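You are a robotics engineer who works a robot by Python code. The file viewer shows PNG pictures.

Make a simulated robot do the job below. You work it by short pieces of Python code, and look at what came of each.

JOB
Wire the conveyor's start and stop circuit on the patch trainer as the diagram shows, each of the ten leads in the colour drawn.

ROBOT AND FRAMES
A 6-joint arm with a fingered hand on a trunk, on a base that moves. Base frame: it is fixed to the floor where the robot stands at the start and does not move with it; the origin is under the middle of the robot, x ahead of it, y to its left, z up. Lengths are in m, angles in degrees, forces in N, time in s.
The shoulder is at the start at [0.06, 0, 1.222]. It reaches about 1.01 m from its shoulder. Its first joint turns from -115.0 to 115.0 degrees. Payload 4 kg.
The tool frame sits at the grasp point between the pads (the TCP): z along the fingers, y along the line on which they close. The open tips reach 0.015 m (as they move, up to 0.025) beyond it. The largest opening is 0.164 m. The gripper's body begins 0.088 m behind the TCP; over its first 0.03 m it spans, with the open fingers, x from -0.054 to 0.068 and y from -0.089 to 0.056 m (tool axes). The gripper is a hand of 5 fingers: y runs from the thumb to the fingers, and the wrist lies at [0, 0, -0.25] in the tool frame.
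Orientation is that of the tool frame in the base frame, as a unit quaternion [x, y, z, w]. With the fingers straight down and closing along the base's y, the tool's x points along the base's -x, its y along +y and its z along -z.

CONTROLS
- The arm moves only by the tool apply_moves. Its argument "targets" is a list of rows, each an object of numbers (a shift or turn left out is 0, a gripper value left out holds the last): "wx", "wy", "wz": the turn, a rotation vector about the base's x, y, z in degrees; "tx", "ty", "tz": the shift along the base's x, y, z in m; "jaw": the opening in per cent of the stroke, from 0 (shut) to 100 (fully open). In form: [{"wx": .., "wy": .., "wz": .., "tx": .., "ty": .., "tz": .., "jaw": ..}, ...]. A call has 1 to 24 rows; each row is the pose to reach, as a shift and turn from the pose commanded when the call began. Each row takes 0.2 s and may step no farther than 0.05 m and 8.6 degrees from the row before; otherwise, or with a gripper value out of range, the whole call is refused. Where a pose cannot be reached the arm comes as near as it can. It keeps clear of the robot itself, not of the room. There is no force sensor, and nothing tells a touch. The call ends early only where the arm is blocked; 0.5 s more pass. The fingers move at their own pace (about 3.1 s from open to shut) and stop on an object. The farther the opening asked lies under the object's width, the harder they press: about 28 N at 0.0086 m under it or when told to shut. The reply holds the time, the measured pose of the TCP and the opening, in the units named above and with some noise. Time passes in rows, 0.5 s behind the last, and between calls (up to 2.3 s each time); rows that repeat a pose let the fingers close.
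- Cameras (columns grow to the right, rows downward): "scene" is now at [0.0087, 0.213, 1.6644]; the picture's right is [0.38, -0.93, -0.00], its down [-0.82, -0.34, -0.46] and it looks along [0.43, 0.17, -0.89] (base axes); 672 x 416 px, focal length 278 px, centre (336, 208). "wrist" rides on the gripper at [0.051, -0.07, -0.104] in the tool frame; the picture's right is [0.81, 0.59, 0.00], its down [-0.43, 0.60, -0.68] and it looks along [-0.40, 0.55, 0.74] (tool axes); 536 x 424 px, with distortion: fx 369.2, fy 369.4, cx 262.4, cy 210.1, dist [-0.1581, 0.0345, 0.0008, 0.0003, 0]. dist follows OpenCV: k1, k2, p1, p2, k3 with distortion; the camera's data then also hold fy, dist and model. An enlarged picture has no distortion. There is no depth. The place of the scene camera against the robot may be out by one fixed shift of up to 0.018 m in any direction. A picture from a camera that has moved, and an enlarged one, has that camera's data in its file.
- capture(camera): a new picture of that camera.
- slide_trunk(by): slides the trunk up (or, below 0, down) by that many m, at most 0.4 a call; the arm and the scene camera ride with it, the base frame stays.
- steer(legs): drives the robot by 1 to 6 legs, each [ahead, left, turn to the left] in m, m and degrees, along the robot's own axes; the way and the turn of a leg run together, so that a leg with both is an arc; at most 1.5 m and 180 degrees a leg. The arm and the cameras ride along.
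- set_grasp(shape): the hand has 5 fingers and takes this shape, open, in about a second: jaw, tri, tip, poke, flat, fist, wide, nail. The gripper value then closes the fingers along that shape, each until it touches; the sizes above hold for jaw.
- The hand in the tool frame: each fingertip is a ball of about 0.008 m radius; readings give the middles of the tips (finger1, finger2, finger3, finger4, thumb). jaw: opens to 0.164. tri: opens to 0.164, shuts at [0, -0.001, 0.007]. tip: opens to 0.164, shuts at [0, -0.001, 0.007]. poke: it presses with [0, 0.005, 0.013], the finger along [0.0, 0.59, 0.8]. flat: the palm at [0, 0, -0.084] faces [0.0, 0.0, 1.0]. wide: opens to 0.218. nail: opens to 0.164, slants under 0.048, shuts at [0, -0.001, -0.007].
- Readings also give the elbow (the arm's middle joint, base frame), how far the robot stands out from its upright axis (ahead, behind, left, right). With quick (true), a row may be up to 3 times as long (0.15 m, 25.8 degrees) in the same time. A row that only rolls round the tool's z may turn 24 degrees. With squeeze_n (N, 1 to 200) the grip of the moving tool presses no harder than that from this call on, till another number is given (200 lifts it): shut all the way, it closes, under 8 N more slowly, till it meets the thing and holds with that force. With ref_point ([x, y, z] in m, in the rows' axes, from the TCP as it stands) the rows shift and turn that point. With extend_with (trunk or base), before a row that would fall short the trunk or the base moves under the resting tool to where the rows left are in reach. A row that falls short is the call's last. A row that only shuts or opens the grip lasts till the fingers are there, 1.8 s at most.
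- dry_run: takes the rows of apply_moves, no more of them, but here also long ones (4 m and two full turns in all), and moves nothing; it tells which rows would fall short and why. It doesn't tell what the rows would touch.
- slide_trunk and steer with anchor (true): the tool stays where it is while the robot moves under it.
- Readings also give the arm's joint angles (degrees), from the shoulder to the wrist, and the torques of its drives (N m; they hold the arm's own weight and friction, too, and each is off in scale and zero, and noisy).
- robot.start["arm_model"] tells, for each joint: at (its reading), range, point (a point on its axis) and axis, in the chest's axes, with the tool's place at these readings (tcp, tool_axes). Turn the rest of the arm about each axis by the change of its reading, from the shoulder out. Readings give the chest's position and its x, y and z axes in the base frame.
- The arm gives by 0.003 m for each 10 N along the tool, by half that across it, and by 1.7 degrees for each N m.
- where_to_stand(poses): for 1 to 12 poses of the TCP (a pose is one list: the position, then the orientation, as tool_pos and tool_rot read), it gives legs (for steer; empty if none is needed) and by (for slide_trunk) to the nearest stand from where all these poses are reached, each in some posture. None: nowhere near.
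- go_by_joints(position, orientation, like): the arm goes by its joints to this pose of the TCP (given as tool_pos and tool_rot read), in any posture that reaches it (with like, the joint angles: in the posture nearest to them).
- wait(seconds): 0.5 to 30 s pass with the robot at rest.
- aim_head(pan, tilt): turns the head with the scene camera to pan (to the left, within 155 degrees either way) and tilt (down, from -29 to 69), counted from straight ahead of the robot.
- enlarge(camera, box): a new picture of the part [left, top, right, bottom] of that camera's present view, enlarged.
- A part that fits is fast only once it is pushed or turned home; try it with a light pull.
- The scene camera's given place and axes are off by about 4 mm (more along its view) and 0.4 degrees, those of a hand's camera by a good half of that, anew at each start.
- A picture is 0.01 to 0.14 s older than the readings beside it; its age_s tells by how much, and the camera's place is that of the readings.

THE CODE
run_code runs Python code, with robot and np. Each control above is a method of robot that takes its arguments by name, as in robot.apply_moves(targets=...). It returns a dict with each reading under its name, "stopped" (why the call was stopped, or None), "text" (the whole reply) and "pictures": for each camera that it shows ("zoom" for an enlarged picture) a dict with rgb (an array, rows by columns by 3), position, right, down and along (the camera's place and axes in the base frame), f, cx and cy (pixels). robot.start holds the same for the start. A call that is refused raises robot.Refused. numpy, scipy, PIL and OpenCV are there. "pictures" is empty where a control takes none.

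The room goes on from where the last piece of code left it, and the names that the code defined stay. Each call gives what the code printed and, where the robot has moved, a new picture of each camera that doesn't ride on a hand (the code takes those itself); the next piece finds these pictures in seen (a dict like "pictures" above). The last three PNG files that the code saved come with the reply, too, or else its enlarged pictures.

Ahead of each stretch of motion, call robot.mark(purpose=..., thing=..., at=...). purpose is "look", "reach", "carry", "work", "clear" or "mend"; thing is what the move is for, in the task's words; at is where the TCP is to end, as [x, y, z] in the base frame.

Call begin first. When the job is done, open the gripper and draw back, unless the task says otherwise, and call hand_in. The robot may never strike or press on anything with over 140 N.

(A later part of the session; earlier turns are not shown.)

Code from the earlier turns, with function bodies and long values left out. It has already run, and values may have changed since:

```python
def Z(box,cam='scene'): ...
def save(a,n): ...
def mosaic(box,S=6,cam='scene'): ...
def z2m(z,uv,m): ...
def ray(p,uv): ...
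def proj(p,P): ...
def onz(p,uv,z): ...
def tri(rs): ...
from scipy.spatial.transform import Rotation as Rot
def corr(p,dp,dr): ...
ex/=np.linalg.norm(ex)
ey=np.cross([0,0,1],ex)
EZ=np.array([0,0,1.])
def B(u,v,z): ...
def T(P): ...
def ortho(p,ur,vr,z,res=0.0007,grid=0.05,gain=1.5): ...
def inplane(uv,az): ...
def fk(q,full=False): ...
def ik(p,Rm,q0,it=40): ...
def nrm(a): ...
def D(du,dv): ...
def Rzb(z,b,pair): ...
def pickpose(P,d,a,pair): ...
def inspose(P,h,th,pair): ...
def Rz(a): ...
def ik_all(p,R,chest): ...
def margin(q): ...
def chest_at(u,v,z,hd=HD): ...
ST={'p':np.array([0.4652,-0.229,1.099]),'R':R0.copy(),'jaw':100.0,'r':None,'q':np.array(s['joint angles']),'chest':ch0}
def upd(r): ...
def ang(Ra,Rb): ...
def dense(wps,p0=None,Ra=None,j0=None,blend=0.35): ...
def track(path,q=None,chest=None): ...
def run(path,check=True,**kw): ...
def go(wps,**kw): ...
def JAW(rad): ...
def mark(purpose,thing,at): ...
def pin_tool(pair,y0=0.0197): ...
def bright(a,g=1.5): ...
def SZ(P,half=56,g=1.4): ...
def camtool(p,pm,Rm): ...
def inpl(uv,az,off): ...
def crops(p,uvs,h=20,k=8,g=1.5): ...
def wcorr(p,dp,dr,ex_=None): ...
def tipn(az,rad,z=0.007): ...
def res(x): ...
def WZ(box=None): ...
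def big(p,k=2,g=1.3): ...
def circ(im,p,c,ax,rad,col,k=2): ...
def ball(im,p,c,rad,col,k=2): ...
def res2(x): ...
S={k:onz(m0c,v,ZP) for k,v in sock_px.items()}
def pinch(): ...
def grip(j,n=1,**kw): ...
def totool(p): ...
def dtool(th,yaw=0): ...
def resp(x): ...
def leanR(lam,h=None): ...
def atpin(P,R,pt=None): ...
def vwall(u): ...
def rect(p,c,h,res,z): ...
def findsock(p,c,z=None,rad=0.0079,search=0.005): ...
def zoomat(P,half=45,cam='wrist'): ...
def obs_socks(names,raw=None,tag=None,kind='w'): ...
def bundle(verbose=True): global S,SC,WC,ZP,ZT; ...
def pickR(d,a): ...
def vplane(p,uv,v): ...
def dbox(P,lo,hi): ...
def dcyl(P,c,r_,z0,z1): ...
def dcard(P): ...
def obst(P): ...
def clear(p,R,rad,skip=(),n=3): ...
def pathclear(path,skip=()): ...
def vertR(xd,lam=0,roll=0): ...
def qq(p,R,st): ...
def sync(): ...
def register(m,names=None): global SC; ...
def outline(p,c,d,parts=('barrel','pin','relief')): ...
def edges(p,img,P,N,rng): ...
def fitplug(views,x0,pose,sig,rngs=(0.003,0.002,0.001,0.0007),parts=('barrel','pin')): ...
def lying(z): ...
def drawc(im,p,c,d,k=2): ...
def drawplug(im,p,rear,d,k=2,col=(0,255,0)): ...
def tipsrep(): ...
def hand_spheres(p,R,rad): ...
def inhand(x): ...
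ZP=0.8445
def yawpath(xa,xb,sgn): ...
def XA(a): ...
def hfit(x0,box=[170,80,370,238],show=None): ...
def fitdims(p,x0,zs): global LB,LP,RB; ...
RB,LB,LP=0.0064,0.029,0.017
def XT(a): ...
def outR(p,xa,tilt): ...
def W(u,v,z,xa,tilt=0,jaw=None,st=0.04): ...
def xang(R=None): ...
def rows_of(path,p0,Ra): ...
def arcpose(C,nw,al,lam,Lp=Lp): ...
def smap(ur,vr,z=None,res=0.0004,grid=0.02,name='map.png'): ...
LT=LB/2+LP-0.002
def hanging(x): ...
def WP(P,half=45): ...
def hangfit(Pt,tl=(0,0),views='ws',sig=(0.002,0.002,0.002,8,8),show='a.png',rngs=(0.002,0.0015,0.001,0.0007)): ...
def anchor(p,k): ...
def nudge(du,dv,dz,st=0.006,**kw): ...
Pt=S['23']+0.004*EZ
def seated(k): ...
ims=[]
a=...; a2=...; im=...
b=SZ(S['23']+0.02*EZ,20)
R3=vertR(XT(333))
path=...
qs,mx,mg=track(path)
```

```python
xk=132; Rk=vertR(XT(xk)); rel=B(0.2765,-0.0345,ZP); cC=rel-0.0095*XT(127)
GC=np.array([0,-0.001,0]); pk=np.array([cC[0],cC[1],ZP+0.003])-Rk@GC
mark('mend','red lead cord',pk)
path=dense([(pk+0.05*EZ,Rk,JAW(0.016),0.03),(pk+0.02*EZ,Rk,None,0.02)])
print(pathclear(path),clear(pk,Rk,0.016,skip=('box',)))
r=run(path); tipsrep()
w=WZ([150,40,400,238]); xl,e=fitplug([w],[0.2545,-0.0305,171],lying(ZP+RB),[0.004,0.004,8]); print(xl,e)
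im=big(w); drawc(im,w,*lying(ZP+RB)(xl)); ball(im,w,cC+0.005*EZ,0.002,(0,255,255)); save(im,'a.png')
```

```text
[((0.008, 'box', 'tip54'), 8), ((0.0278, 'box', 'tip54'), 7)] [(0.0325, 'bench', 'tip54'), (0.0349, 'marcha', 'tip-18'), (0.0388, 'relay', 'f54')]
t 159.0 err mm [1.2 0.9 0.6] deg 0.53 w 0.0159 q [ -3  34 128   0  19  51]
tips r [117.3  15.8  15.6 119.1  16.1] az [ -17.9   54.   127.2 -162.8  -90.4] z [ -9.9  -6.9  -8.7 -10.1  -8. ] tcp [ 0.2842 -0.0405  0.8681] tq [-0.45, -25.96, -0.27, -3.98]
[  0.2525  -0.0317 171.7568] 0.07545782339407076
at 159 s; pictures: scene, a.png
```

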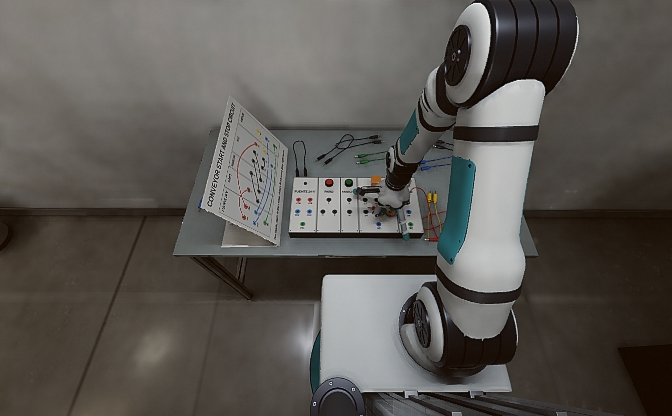

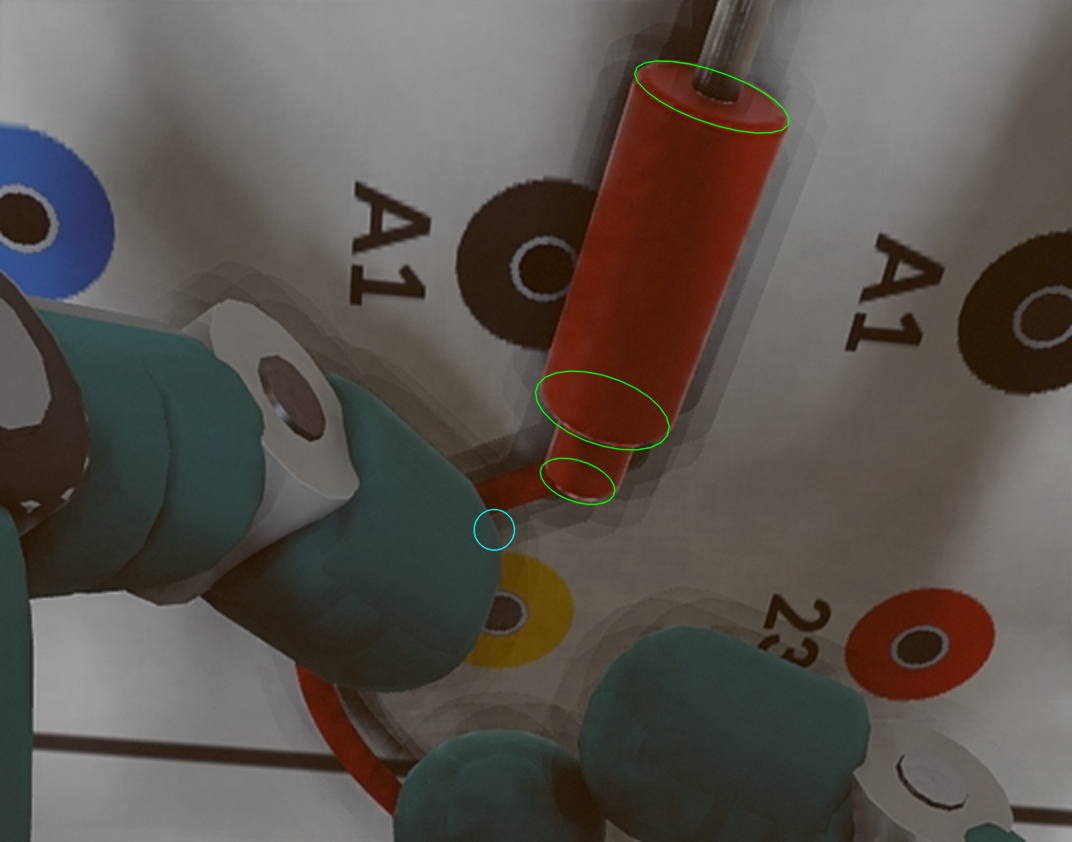

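```python
cC=onz(w,(497/2,497/2),ZP+0.005); print(T(cC))
err=ST['pm']-ST['p']
pk=np.array([cC[0],cC[1],ZP+0.003])-Rk@GC-err*0.7
r=go([(pk,Rk,None,0.01)]); tipsrep()
r=run([(ST['p'].copy(),Rk,0)],squeeze_n=5); tipsrep(); HOLD=True
w=WZ([150,40,400,238]); im1=big(w,1)
mark('carry','red lead, first plug',S['23']+0.04*EZ)
r=go([(ST['p']+0.03*EZ,Rk,0,0.008),(ST['p']+0.075*EZ,Rk,0,0.015)]); tipsrep()
w=WZ([150,40,400,238]); save(np.hstack([im1,big(w,1)]),'a.png')
z=SZ(ST['pm']-0.02*EZ,25); save(big(z,1.25,1.5),'s.png')
```

```text
[ 0.2784 -0.0421  0.8495]
t 159.9 err mm [1.9 1.2 0.7] deg 0.33 w 0.0159 q [ -3  37 127   0  16  51]
tips r [116.9  15.8  15.6 119.1  16.1] az [ -17.9   54.   127.2 -162.8  -90.4] z [-10.3  -6.9  -8.7 -10.1  -8. ] tcp [ 0.2803 -0.0409  0.8478] tq [-1.13, -25.56, -0.19, -3.68]
t 161.2 err mm [1.7 0.7 2.4] deg 0.35 w 0.0 q [ -3  37 127   0  17  51]
tips r [115.9   6.3   8.2 116.7   7. ] az [ -18.    44.4  139.5 -162.6  -85.1] z [-8.6 -2.9 -3.7 -9.9 -4.2] tcp [ 0.28   -0.0414  0.8495] tq [-0.89, -23.4, -0.54, -2.62]
t 163.3 err mm [ 2.4 -1.   0. ] deg 0.33 w 0.0 q [ -3  25 130   0  26  52]
tips r [106.1   6.9   6.9 107.1   7.5] az [ -18.1   48.   153.4 -161.7  -93.1] z [-1.  -3.  -4.1 -1.8 -5.6] tcp [ 0.2807 -0.0431  0.9221] tq [-0.7, -22.44, -0.36, -5.13]
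at 163 s; pictures: scene, a.png, s.png
```

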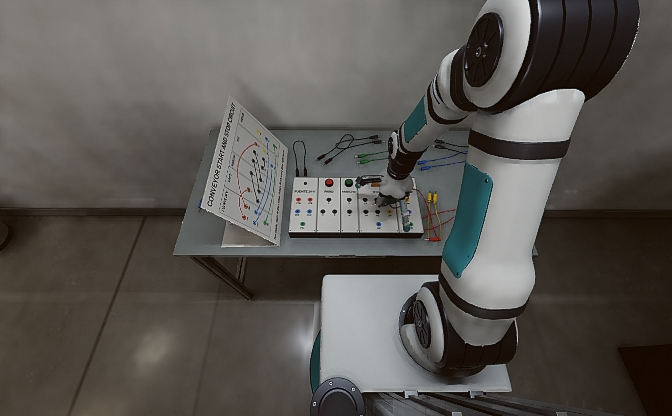

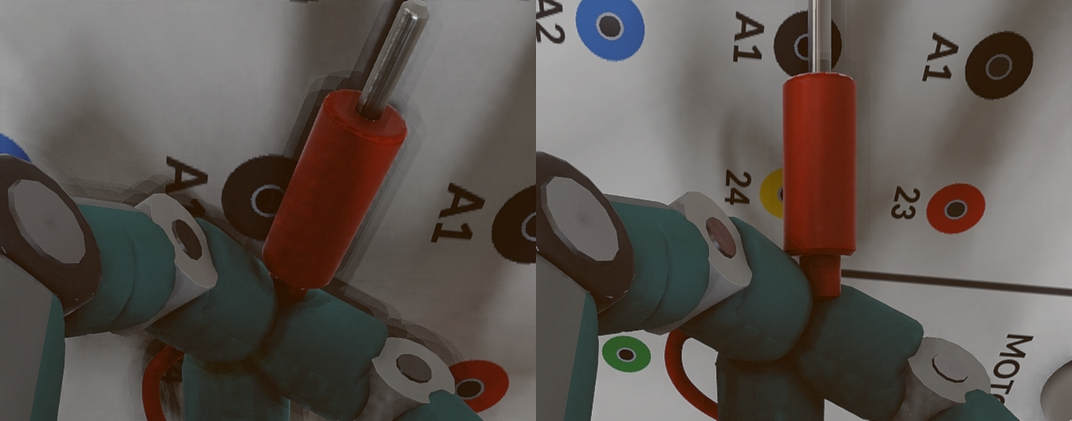

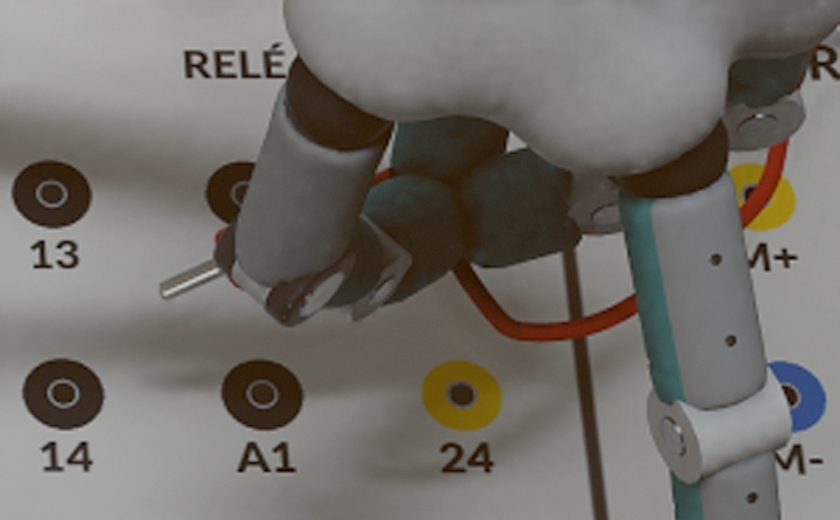

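```python
def tailpose(x):
    dr,az=np.radians(x[3:5]); d=np.array([np.cos(dr)*np.cos(az),np.cos(dr)*np.sin(az),np.sin(dr)]); return np.array(x[:3])+(0.008+LB/2)*d,d
def tfit(x0,scene=True,show='a.png',box=None,sig=(0.003,0.003,0.0025,12,12),multi=((0,0),(10,0),(-10,0),(0,10),(0,-10))):
    c,d=tailpose(x0); vs=[totool(WP(ST['pm']+ST['Rm']@(c+0.004*d),85) if box is None else WZ(box))]
    if scene: vs.append(totool(SZ(ST['pm']+ST['Rm']@c,22)))
    best=None
    for a,b in multi:
        xi=np.array(x0,float); xi[3]+=a; xi[4]+=b
        x,e=fitplug(vs,xi,tailpose,sig,rngs=(0.004,0.003,0.002,0.001,0.0007))
        if best is None or e<best[1]: best=(x,e)
    x,e=best; c,d=tailpose(x); ims=[]
    for v in vs: im=big(v,1.25,1.5); drawc(im,v,c,d,1.25); ims.append(im[:520])
    if show: save(np.hstack(ims),show)
    dw=ST['Rm']@d
    print('tail',np.round(1000*x[:3],1),'droop,az',np.round(x[3:],1),'e %.3f'%e,'tip',T(ST['pm']+ST['Rm']@(c+LT*d)),'lean u,v',np.round(np.degrees(np.arctan2([dw@ex,dw@ey],-dw[2])),1))
    return x
xt=tfit([0.004,-0.001,0.002,30,-48])
```

```text
tail [ 8.3 -2.2  2.4] droop,az [ 41.7 -54. ] e 0.048 tip [ 0.2349 -0.0424  0.885 ] lean u,v [-48.1  -6.6]
at 163 s; pictures: a.png
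```

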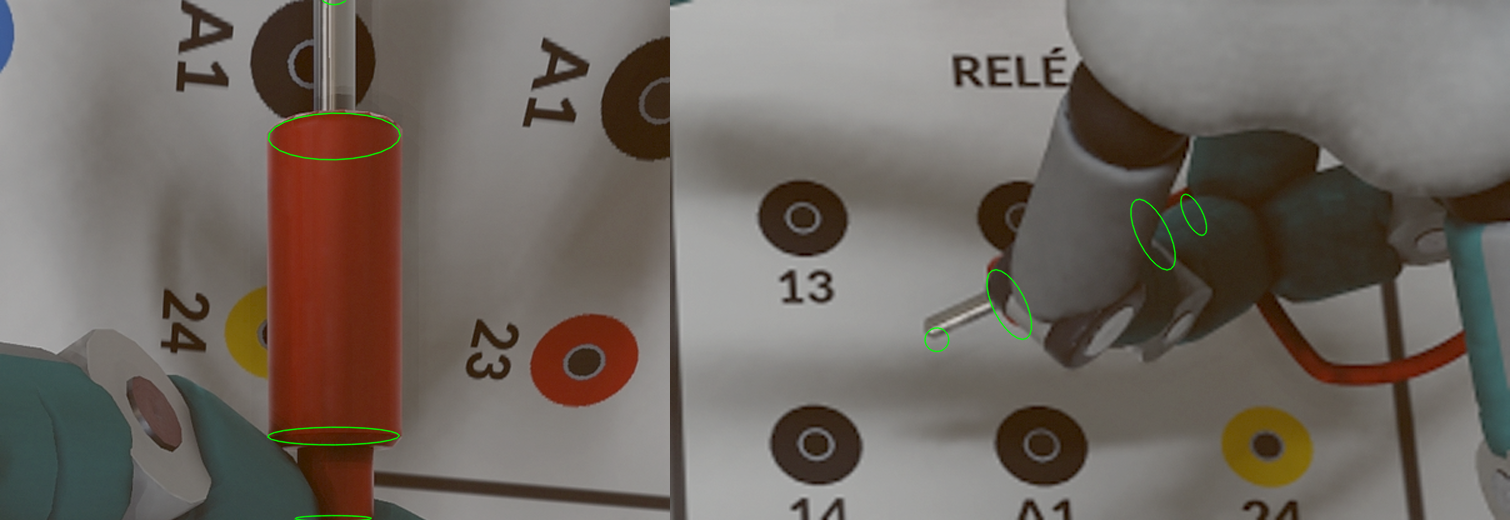

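```python
RB,LB,LP=0.0064,0.030,0.016; LT=LB/2+LP-0.002
xt=tfit([0.007,-0.002,0.001,36,-54],show=None)
c,d=tailpose(xt); tipT=c+LT*d
def tiltR(xa,az,tl):
    """hand upright with x at xa, then the side at tool azimuth az lowered by tl"""
    a=np.radians(az); return vertR(XT(xa))@Rot.from_rotvec(np.radians(tl)*np.array([np.sin(a),-np.cos(a),0])).as_matrix()
Rh=tiltR(178,xt[4],10); print(np.degrees(np.arccos(-(Rh@d)[2])))
ph_=S['23']+0.010*EZ-Rh@tipT-np.array(ST['pm']-ST['p'])*0.7
path=dense([(ph_+0.025*EZ,Rh,0,0.02),(ph_,Rh,0,0.01)])
print(len(path),pathclear(path),clear(ph_-0.012*EZ,Rh,0.008))
r=run(path); tipsrep()
xt=tfit(xt)
```

```text
tail [ 7.4 -0.9  3.2] droop,az [ 39.5 -53.9] e 0.053 tip [ 0.2352 -0.0423  0.8858] lean u,v [-50.3  -7.1]
40.5100759688226
9 [((0.0249, 'motor', 'tip126'), 8), ((0.033, 'motor', 'tip126'), 7)] [(0.0145, 'box', 'tip-18'), (0.0223, 'motor', 'f126'), (0.0288, 'shaft', 'f126')]
t 165.6 err mm [ 0.9  0.3 -0.9] deg 0.08 w 0.0 q [ -1  33 121 -20  19  21]
tips r [98.5  6.5  6.7 98.7  7.1] az [ -17.7   51.2  155.3 -161.5  -85.2] z [ 2.7 -2.5 -3.   1.9 -5.8] tcp [0.3249 0.0352 0.8972] tq [-0.27, -27.21, -0.29, -5.19]
tail [ 8.5 -0.1  3.9] droop,az [ 44.8 -53.7] e 0.093 tip [0.2982 0.0124 0.85  ] lean u,v [-23.7 -29. ]
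at 166 s; pictures: scene, a.png
```

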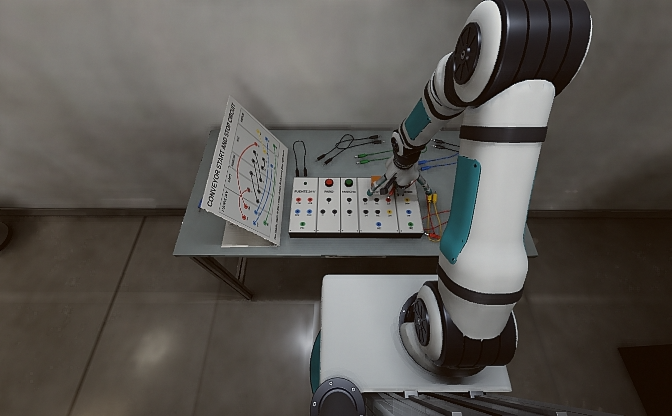

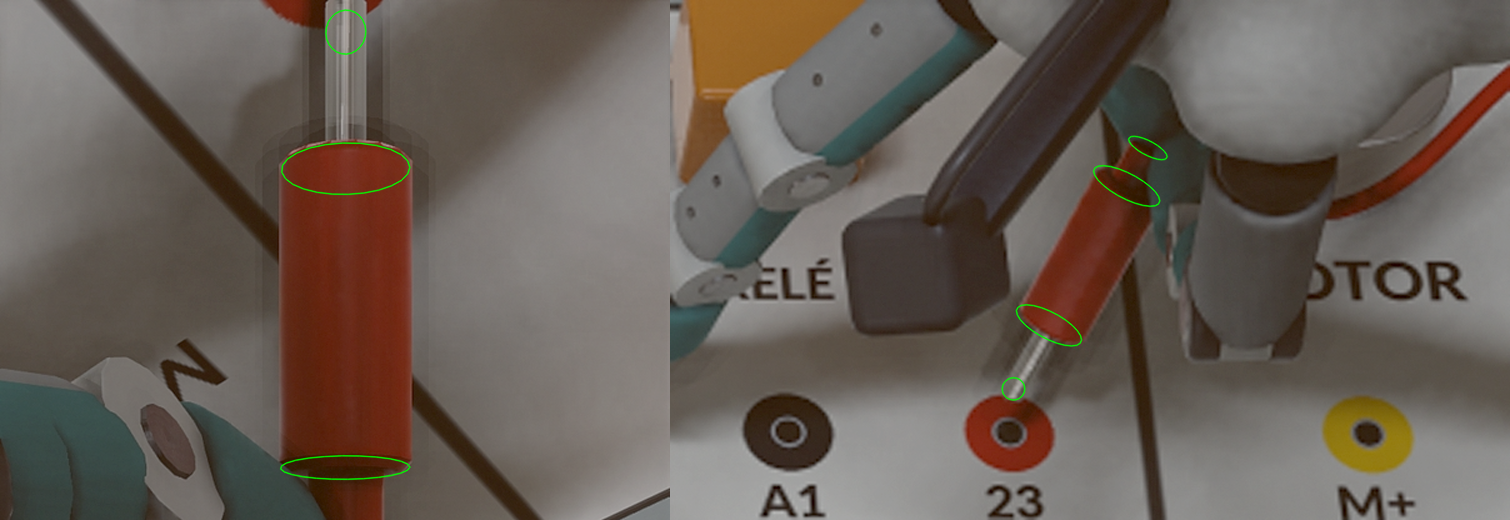

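```python
print(S['23'],T(S['23']),xt)
w=WZ(); save(big(w,2,1.4),'w.png')
s=SZ(S['23']+0.03*EZ,45); save(big(s,1.5,1.4),'s.png')
xt=tfit(xt)
```

```text
[0.6679 0.1982 0.8445] [0.2978 0.0074 0.8445] [  0.0085  -0.0001   0.0039  44.8012 -53.7479]
tail [8.3 0.3 3.9] droop,az [ 42.6 -53.9] e 0.103 tip [0.2975 0.0114 0.8513] lean u,v [-25.4 -31.1]
at 166 s; pictures: w.png, s.png, a.png
```

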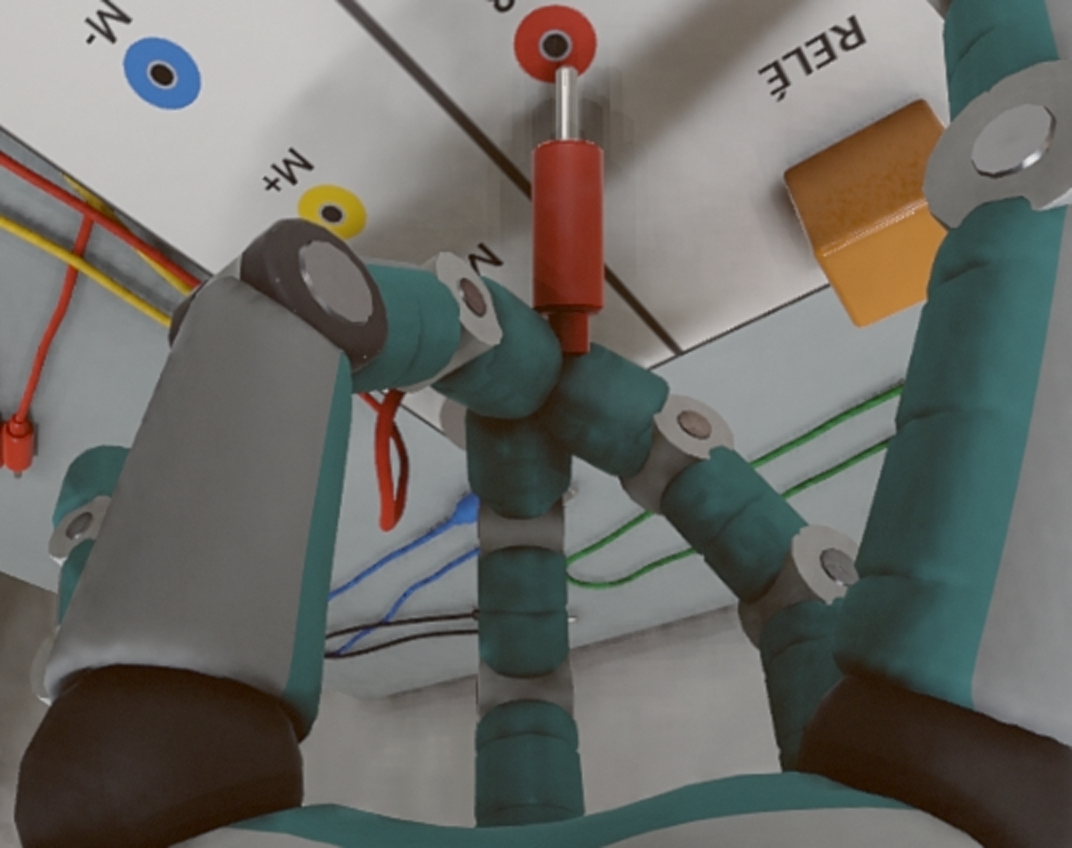

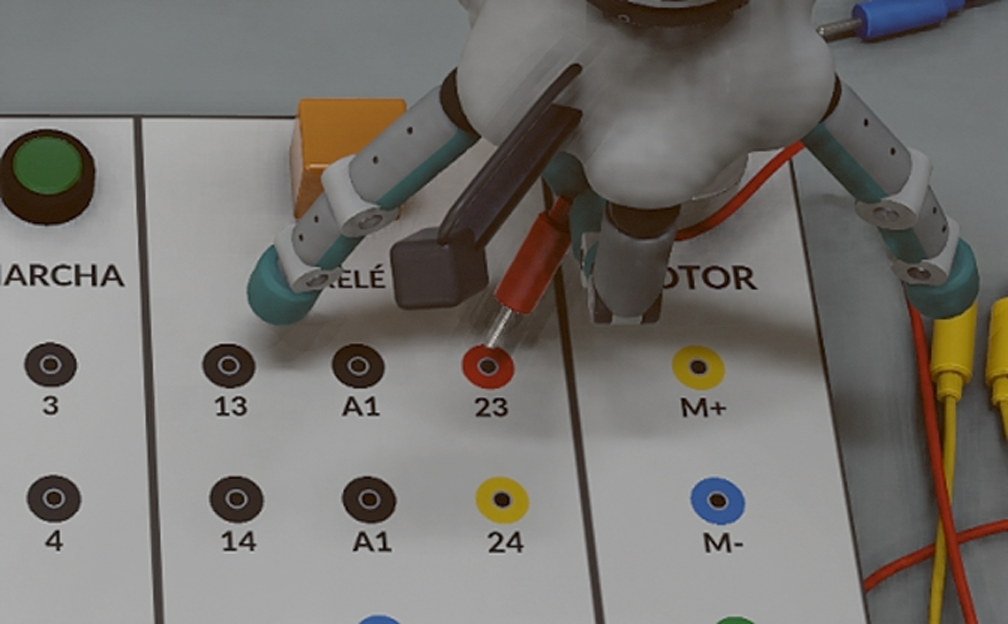

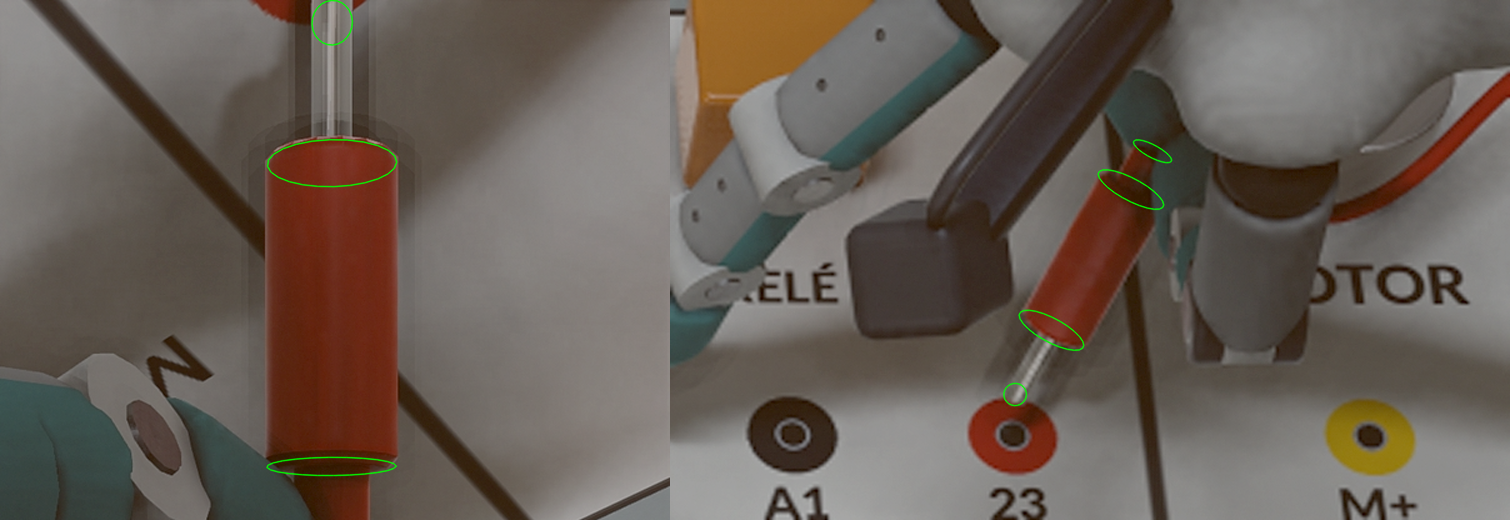

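```python
w=WZ(); s=SZ(S['23']+0.012*EZ,22)
wa=anchor(w,'23'); sa=anchor(s,'23')
x,e=fitplug([wa,sa],[0.2975,0.0114,0.8513,-25,-31],hanging,(0.003,0.003,0.003,8,8),rngs=(0.003,0.002,0.001,0.0007))
print(np.round(x,4),e)
c,d=hanging(x)
iw=big(wa,3,1.4); drawc(iw,wa,c,d,3); iz=big(sa,1.5,1.4); drawc(iz,sa,c,d,1.5)
save(np.hstack([iw[:624,550:1150],iz]),'a.png')
print('tail',T(c-(LB/2+0.008)*d),'tcp',T(ST['pm']))
```

```text
sock 23 [-1.3 -0.9] r 7.92 e 0.03 ok 0.86
sock 23 [-0.1 -0.7] r 8.08 e 0.03 ok 0.89
[  0.2973   0.0113   0.8527 -29.0384 -34.0839] 0.08139073699413474
tail [0.319  0.0378 0.8918] tcp [0.3249 0.0352 0.8972]
at 166 s; pictures: a.png
```

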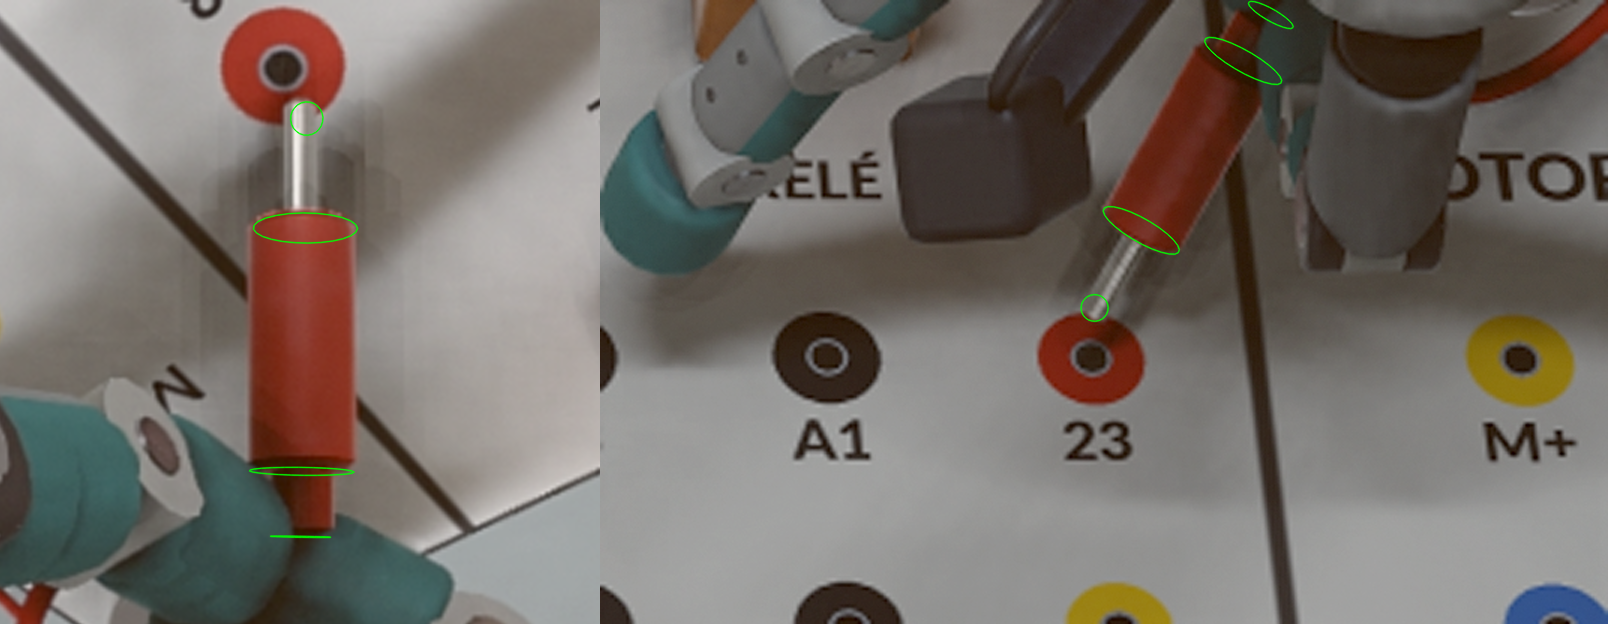

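```python
def look(k,x0,sig=(0.003,0.003,0.003,8,8),parts=('barrel','pin'),fit=True,half=22):
    w=WZ(); s=SZ(S[k]+0.015*EZ,half)
    try:
        wa=anchor(w,k); sa=anchor(s,k)
    except Exception as e: wa,sa=w,s
    x=np.array(x0,float); e=0
    if fit: x,e=fitplug([wa,sa],x0,hanging,sig,rngs=(0.003,0.002,0.001,0.0007),parts=parts)
    c,d=hanging(x)
    iw=big(wa,3,1.4); iz=big(sa,1.5,1.4); iw0=iw.copy(); iz0=iz.copy(); drawc(iw,wa,c,d,3); drawc(iz,sa,c,d,1.5)
    save(np.vstack([np.hstack([iw0[:624,550:1150],iz0]),np.hstack([iw[:624,550:1150],iz])]),'a.png')
    print('tip-sock mm',np.round(1000*(x[:3]-T(S[k])),1),'lean',np.round(x[3:],1),'e %.3f'%e,'tail-sock',np.round(1000*(T(c-(LB/2+0.008)*d)-T(S[k])),1),'tcp-sock',np.round(1000*(T(ST['pm'])-T(S[k])),1))
    return x
mark('work','red plug into socket 23',ST['p']-0.0075*EZ)
nudge(0.9,-3.3,-7.8,st=0.003)
x=look('23',[0.298,0.008,0.8450,-29,-34])
```

```text
t 166.5 err mm [ 1.1 -0.9 -0.4] deg 0.13 w 0.0 q [  0  34 122 -21  18  22]
sock 23 [-0.8 -1.3] r 7.95 e 0.03 ok 0.75
sock 23 [ 0.1 -0.9] r 8.12 e 0.03 ok 0.69
tip-sock mm [ 1.  0. -0.] lean [-27.  -32.3] e 0.079 tail-sock [21.6 25.5 40.4] tcp-sock [28.2 23.2 45.4]
at 167 s; pictures: scene, a.png
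```

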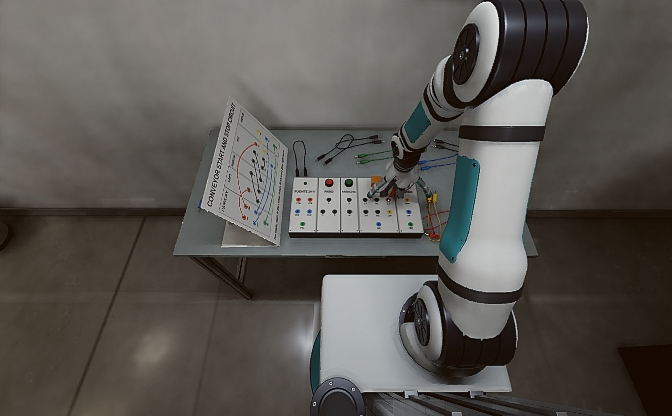

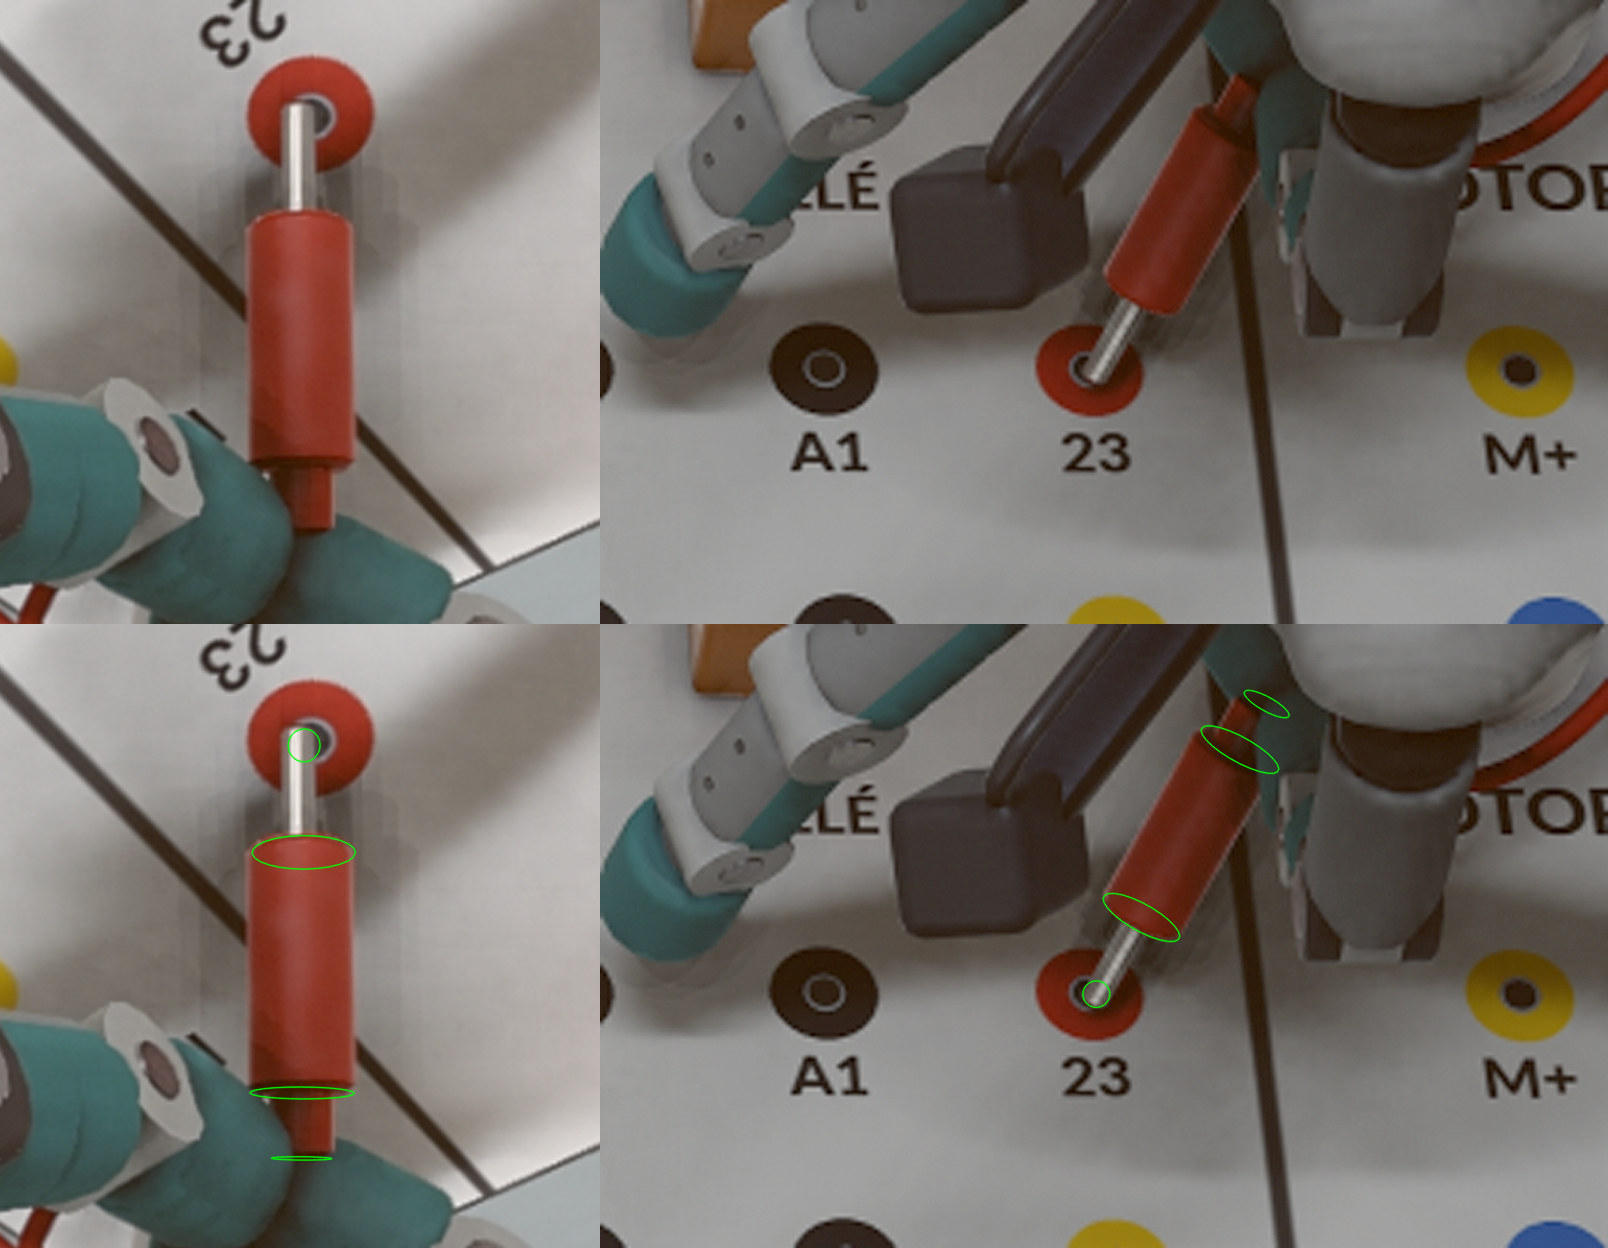

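```python
nudge(-1.7,0.2,-2.0,st=0.002)
x=look('23',[0.2975,0.0074,0.8435,-27,-32])
```

```text
t 167.4 err mm [ 1.   0.  -0.4] deg 0.13 w 0.0 q [ -1  34 122 -21  17  23]
sock 23 [-0.2 -1.4] r 7.98 e 0.03 ok 0.74
sock 23 [ 0.  -0.9] r 8.10 e 0.04 ok 0.71
tip-sock mm [-1.   0.7 -0.8] lean [-27.  -31.8] e 0.090 tail-sock [19.7 25.9 39.7] tcp-sock [26.4 24.4 43.4]
at 167 s; pictures: scene, a.png
```

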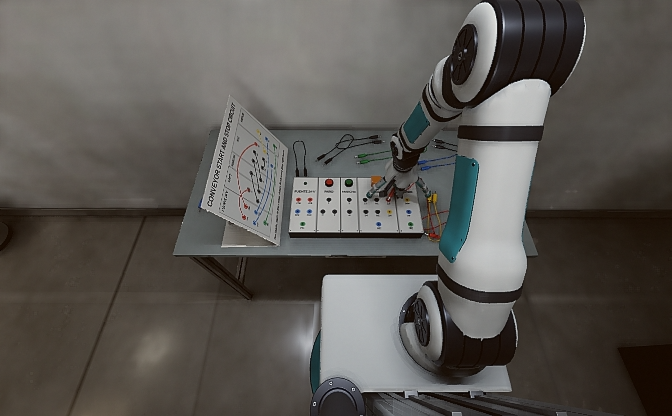

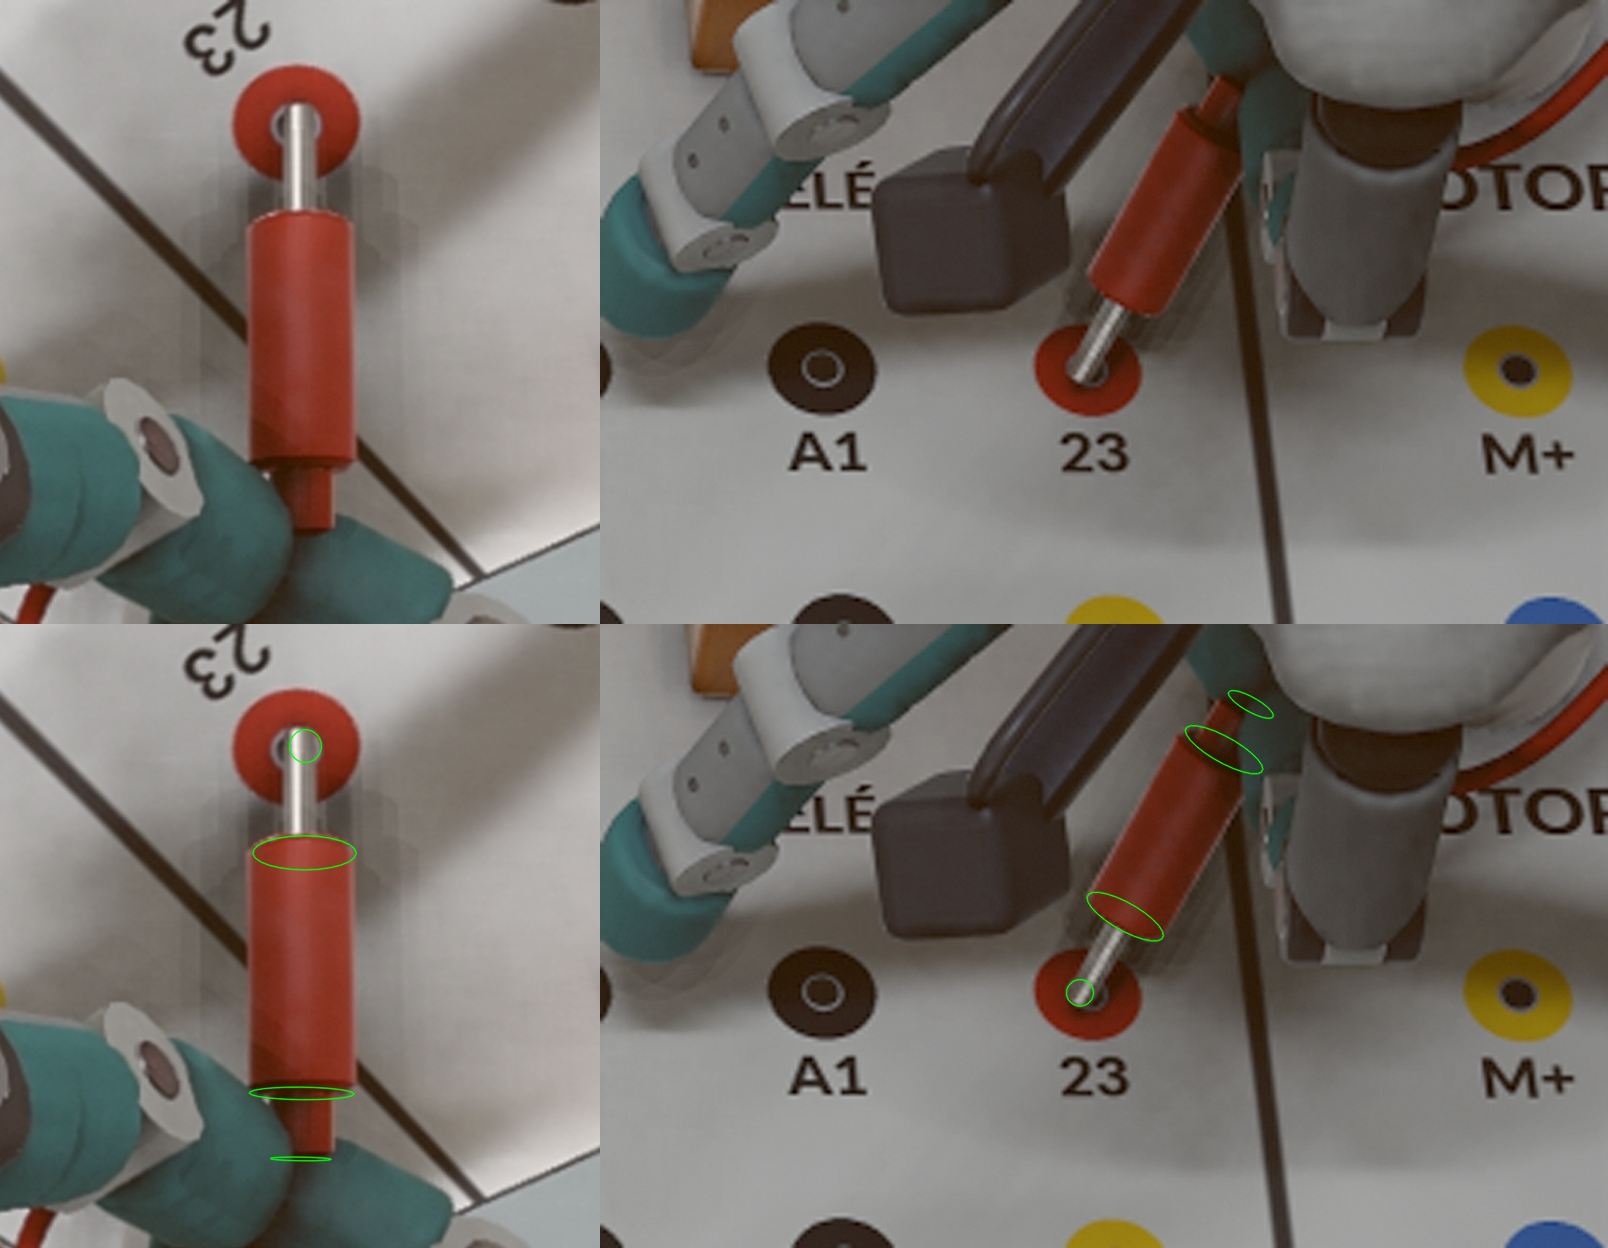

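```python
nudge(0.9,1.5,-3.1,st=0.002)
x=look('23',[0.2975,0.0074,0.8435,-27,-32])
```

```text
t 168.2 err mm [0.3 1.6 0.7] deg 0.17 w 0.0 q [ -1  35 121 -21  17  23]
sock 23 [-0.1 -0.6] r 7.96 e 0.03 ok 0.72
sock 23 [ 0.  -0.9] r 8.11 e 0.03 ok 0.72
tip-sock mm [-0.9  0.7 -2.1] lean [-27.9 -33. ] e 0.106 tail-sock [20.2 26.6 37.8] tcp-sock [26.6 27.4 41.4]
at 168 s; pictures: scene, a.png
```

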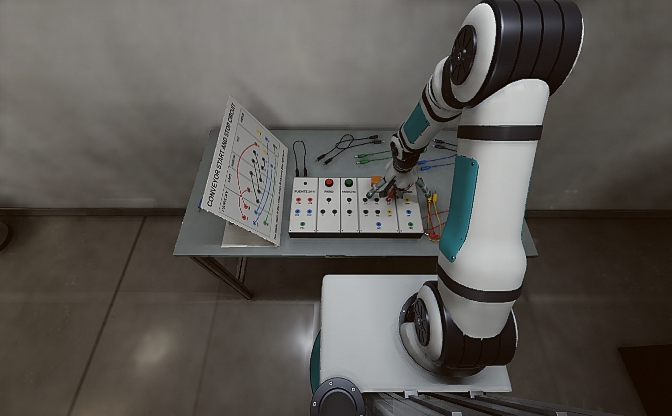

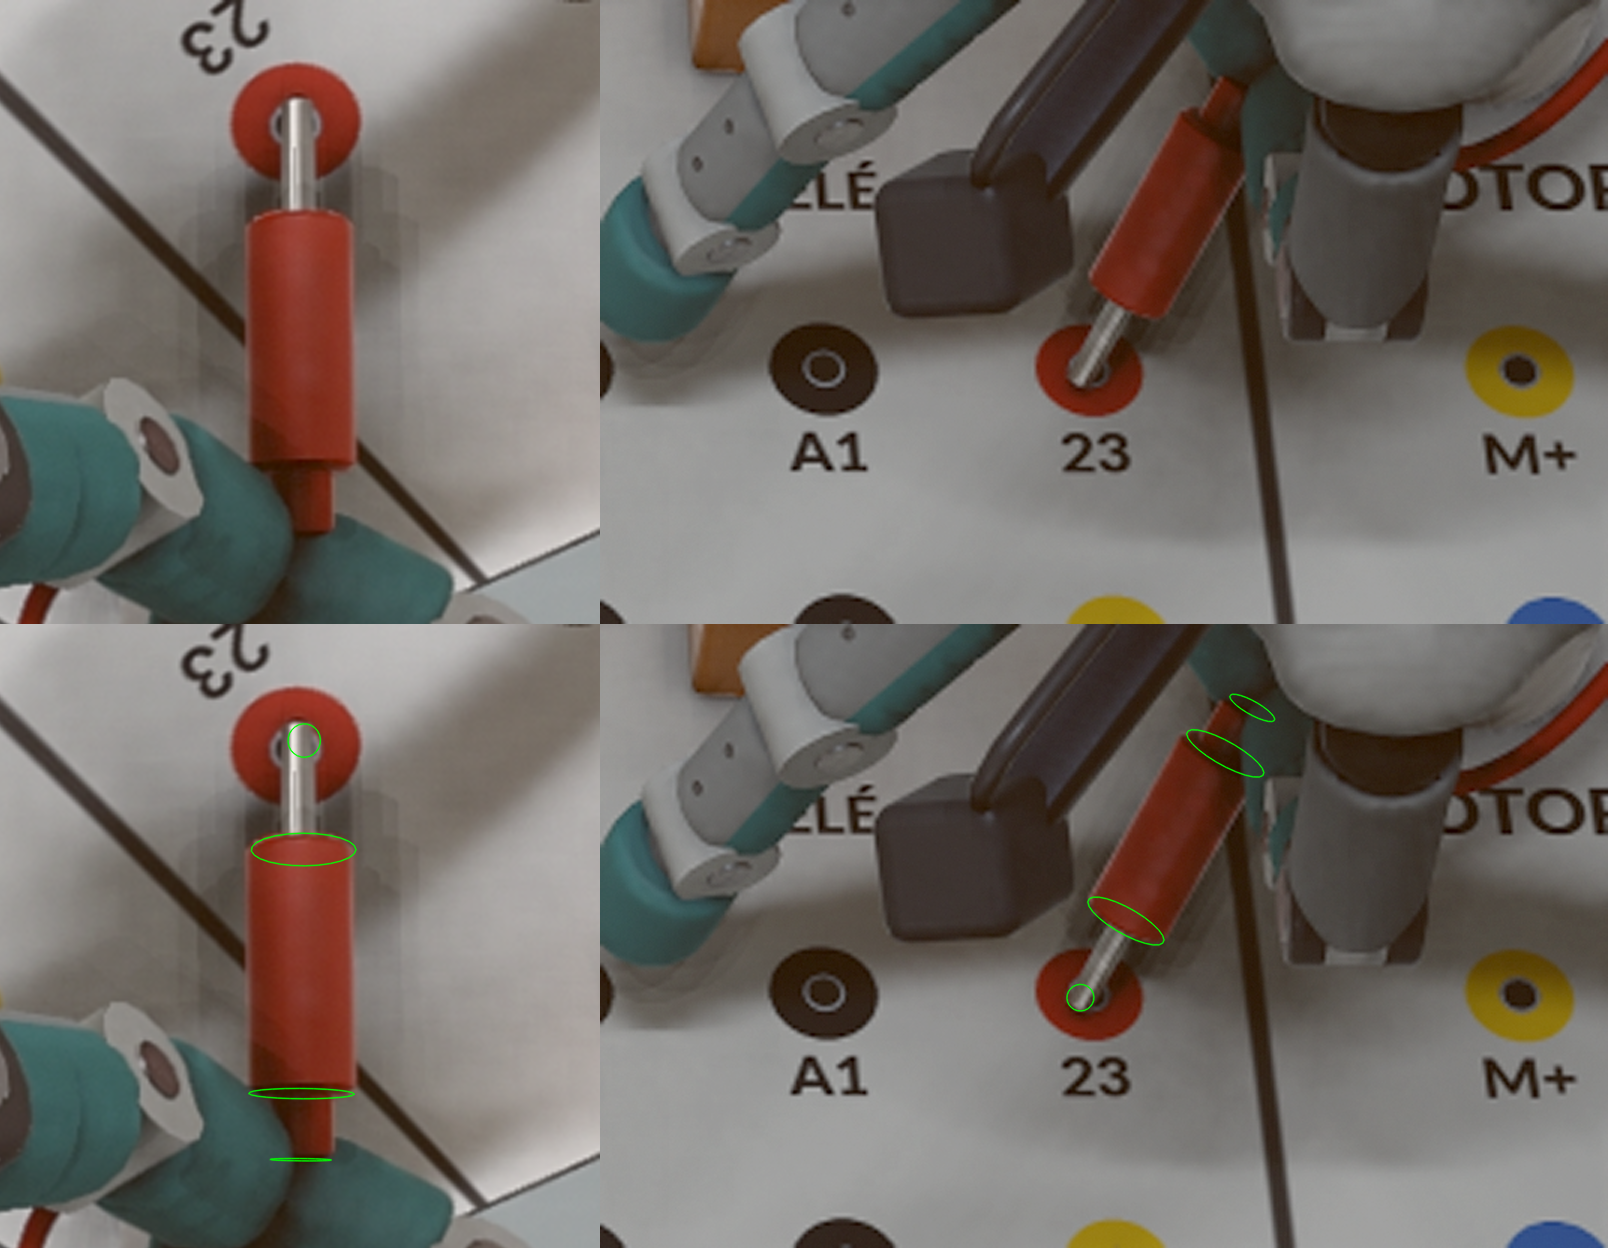

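```python
nudge(1.5,1.7,-0.8,st=0.002)
x=look('23',[0.2975,0.0074,0.8435,-27,-32])
```

```text
t 169.0 err mm [ 1.6 -1.   1.1] deg 0.13 w 0.0 q [  0  35 121 -21  17  23]
sock 23 [-1.4 -1.2] r 7.91 e 0.03 ok 0.76
sock 23 [ 0.1 -0.8] r 8.11 e 0.03 ok 0.75
tip-sock mm [-0.3 -0.3 -0.8] lean [-34.  -38.2] e 0.100 tail-sock [24.  28.1 35.3] tcp-sock [29.4 26.5 41. ]
at 169 s; pictures: scene, a.png
```

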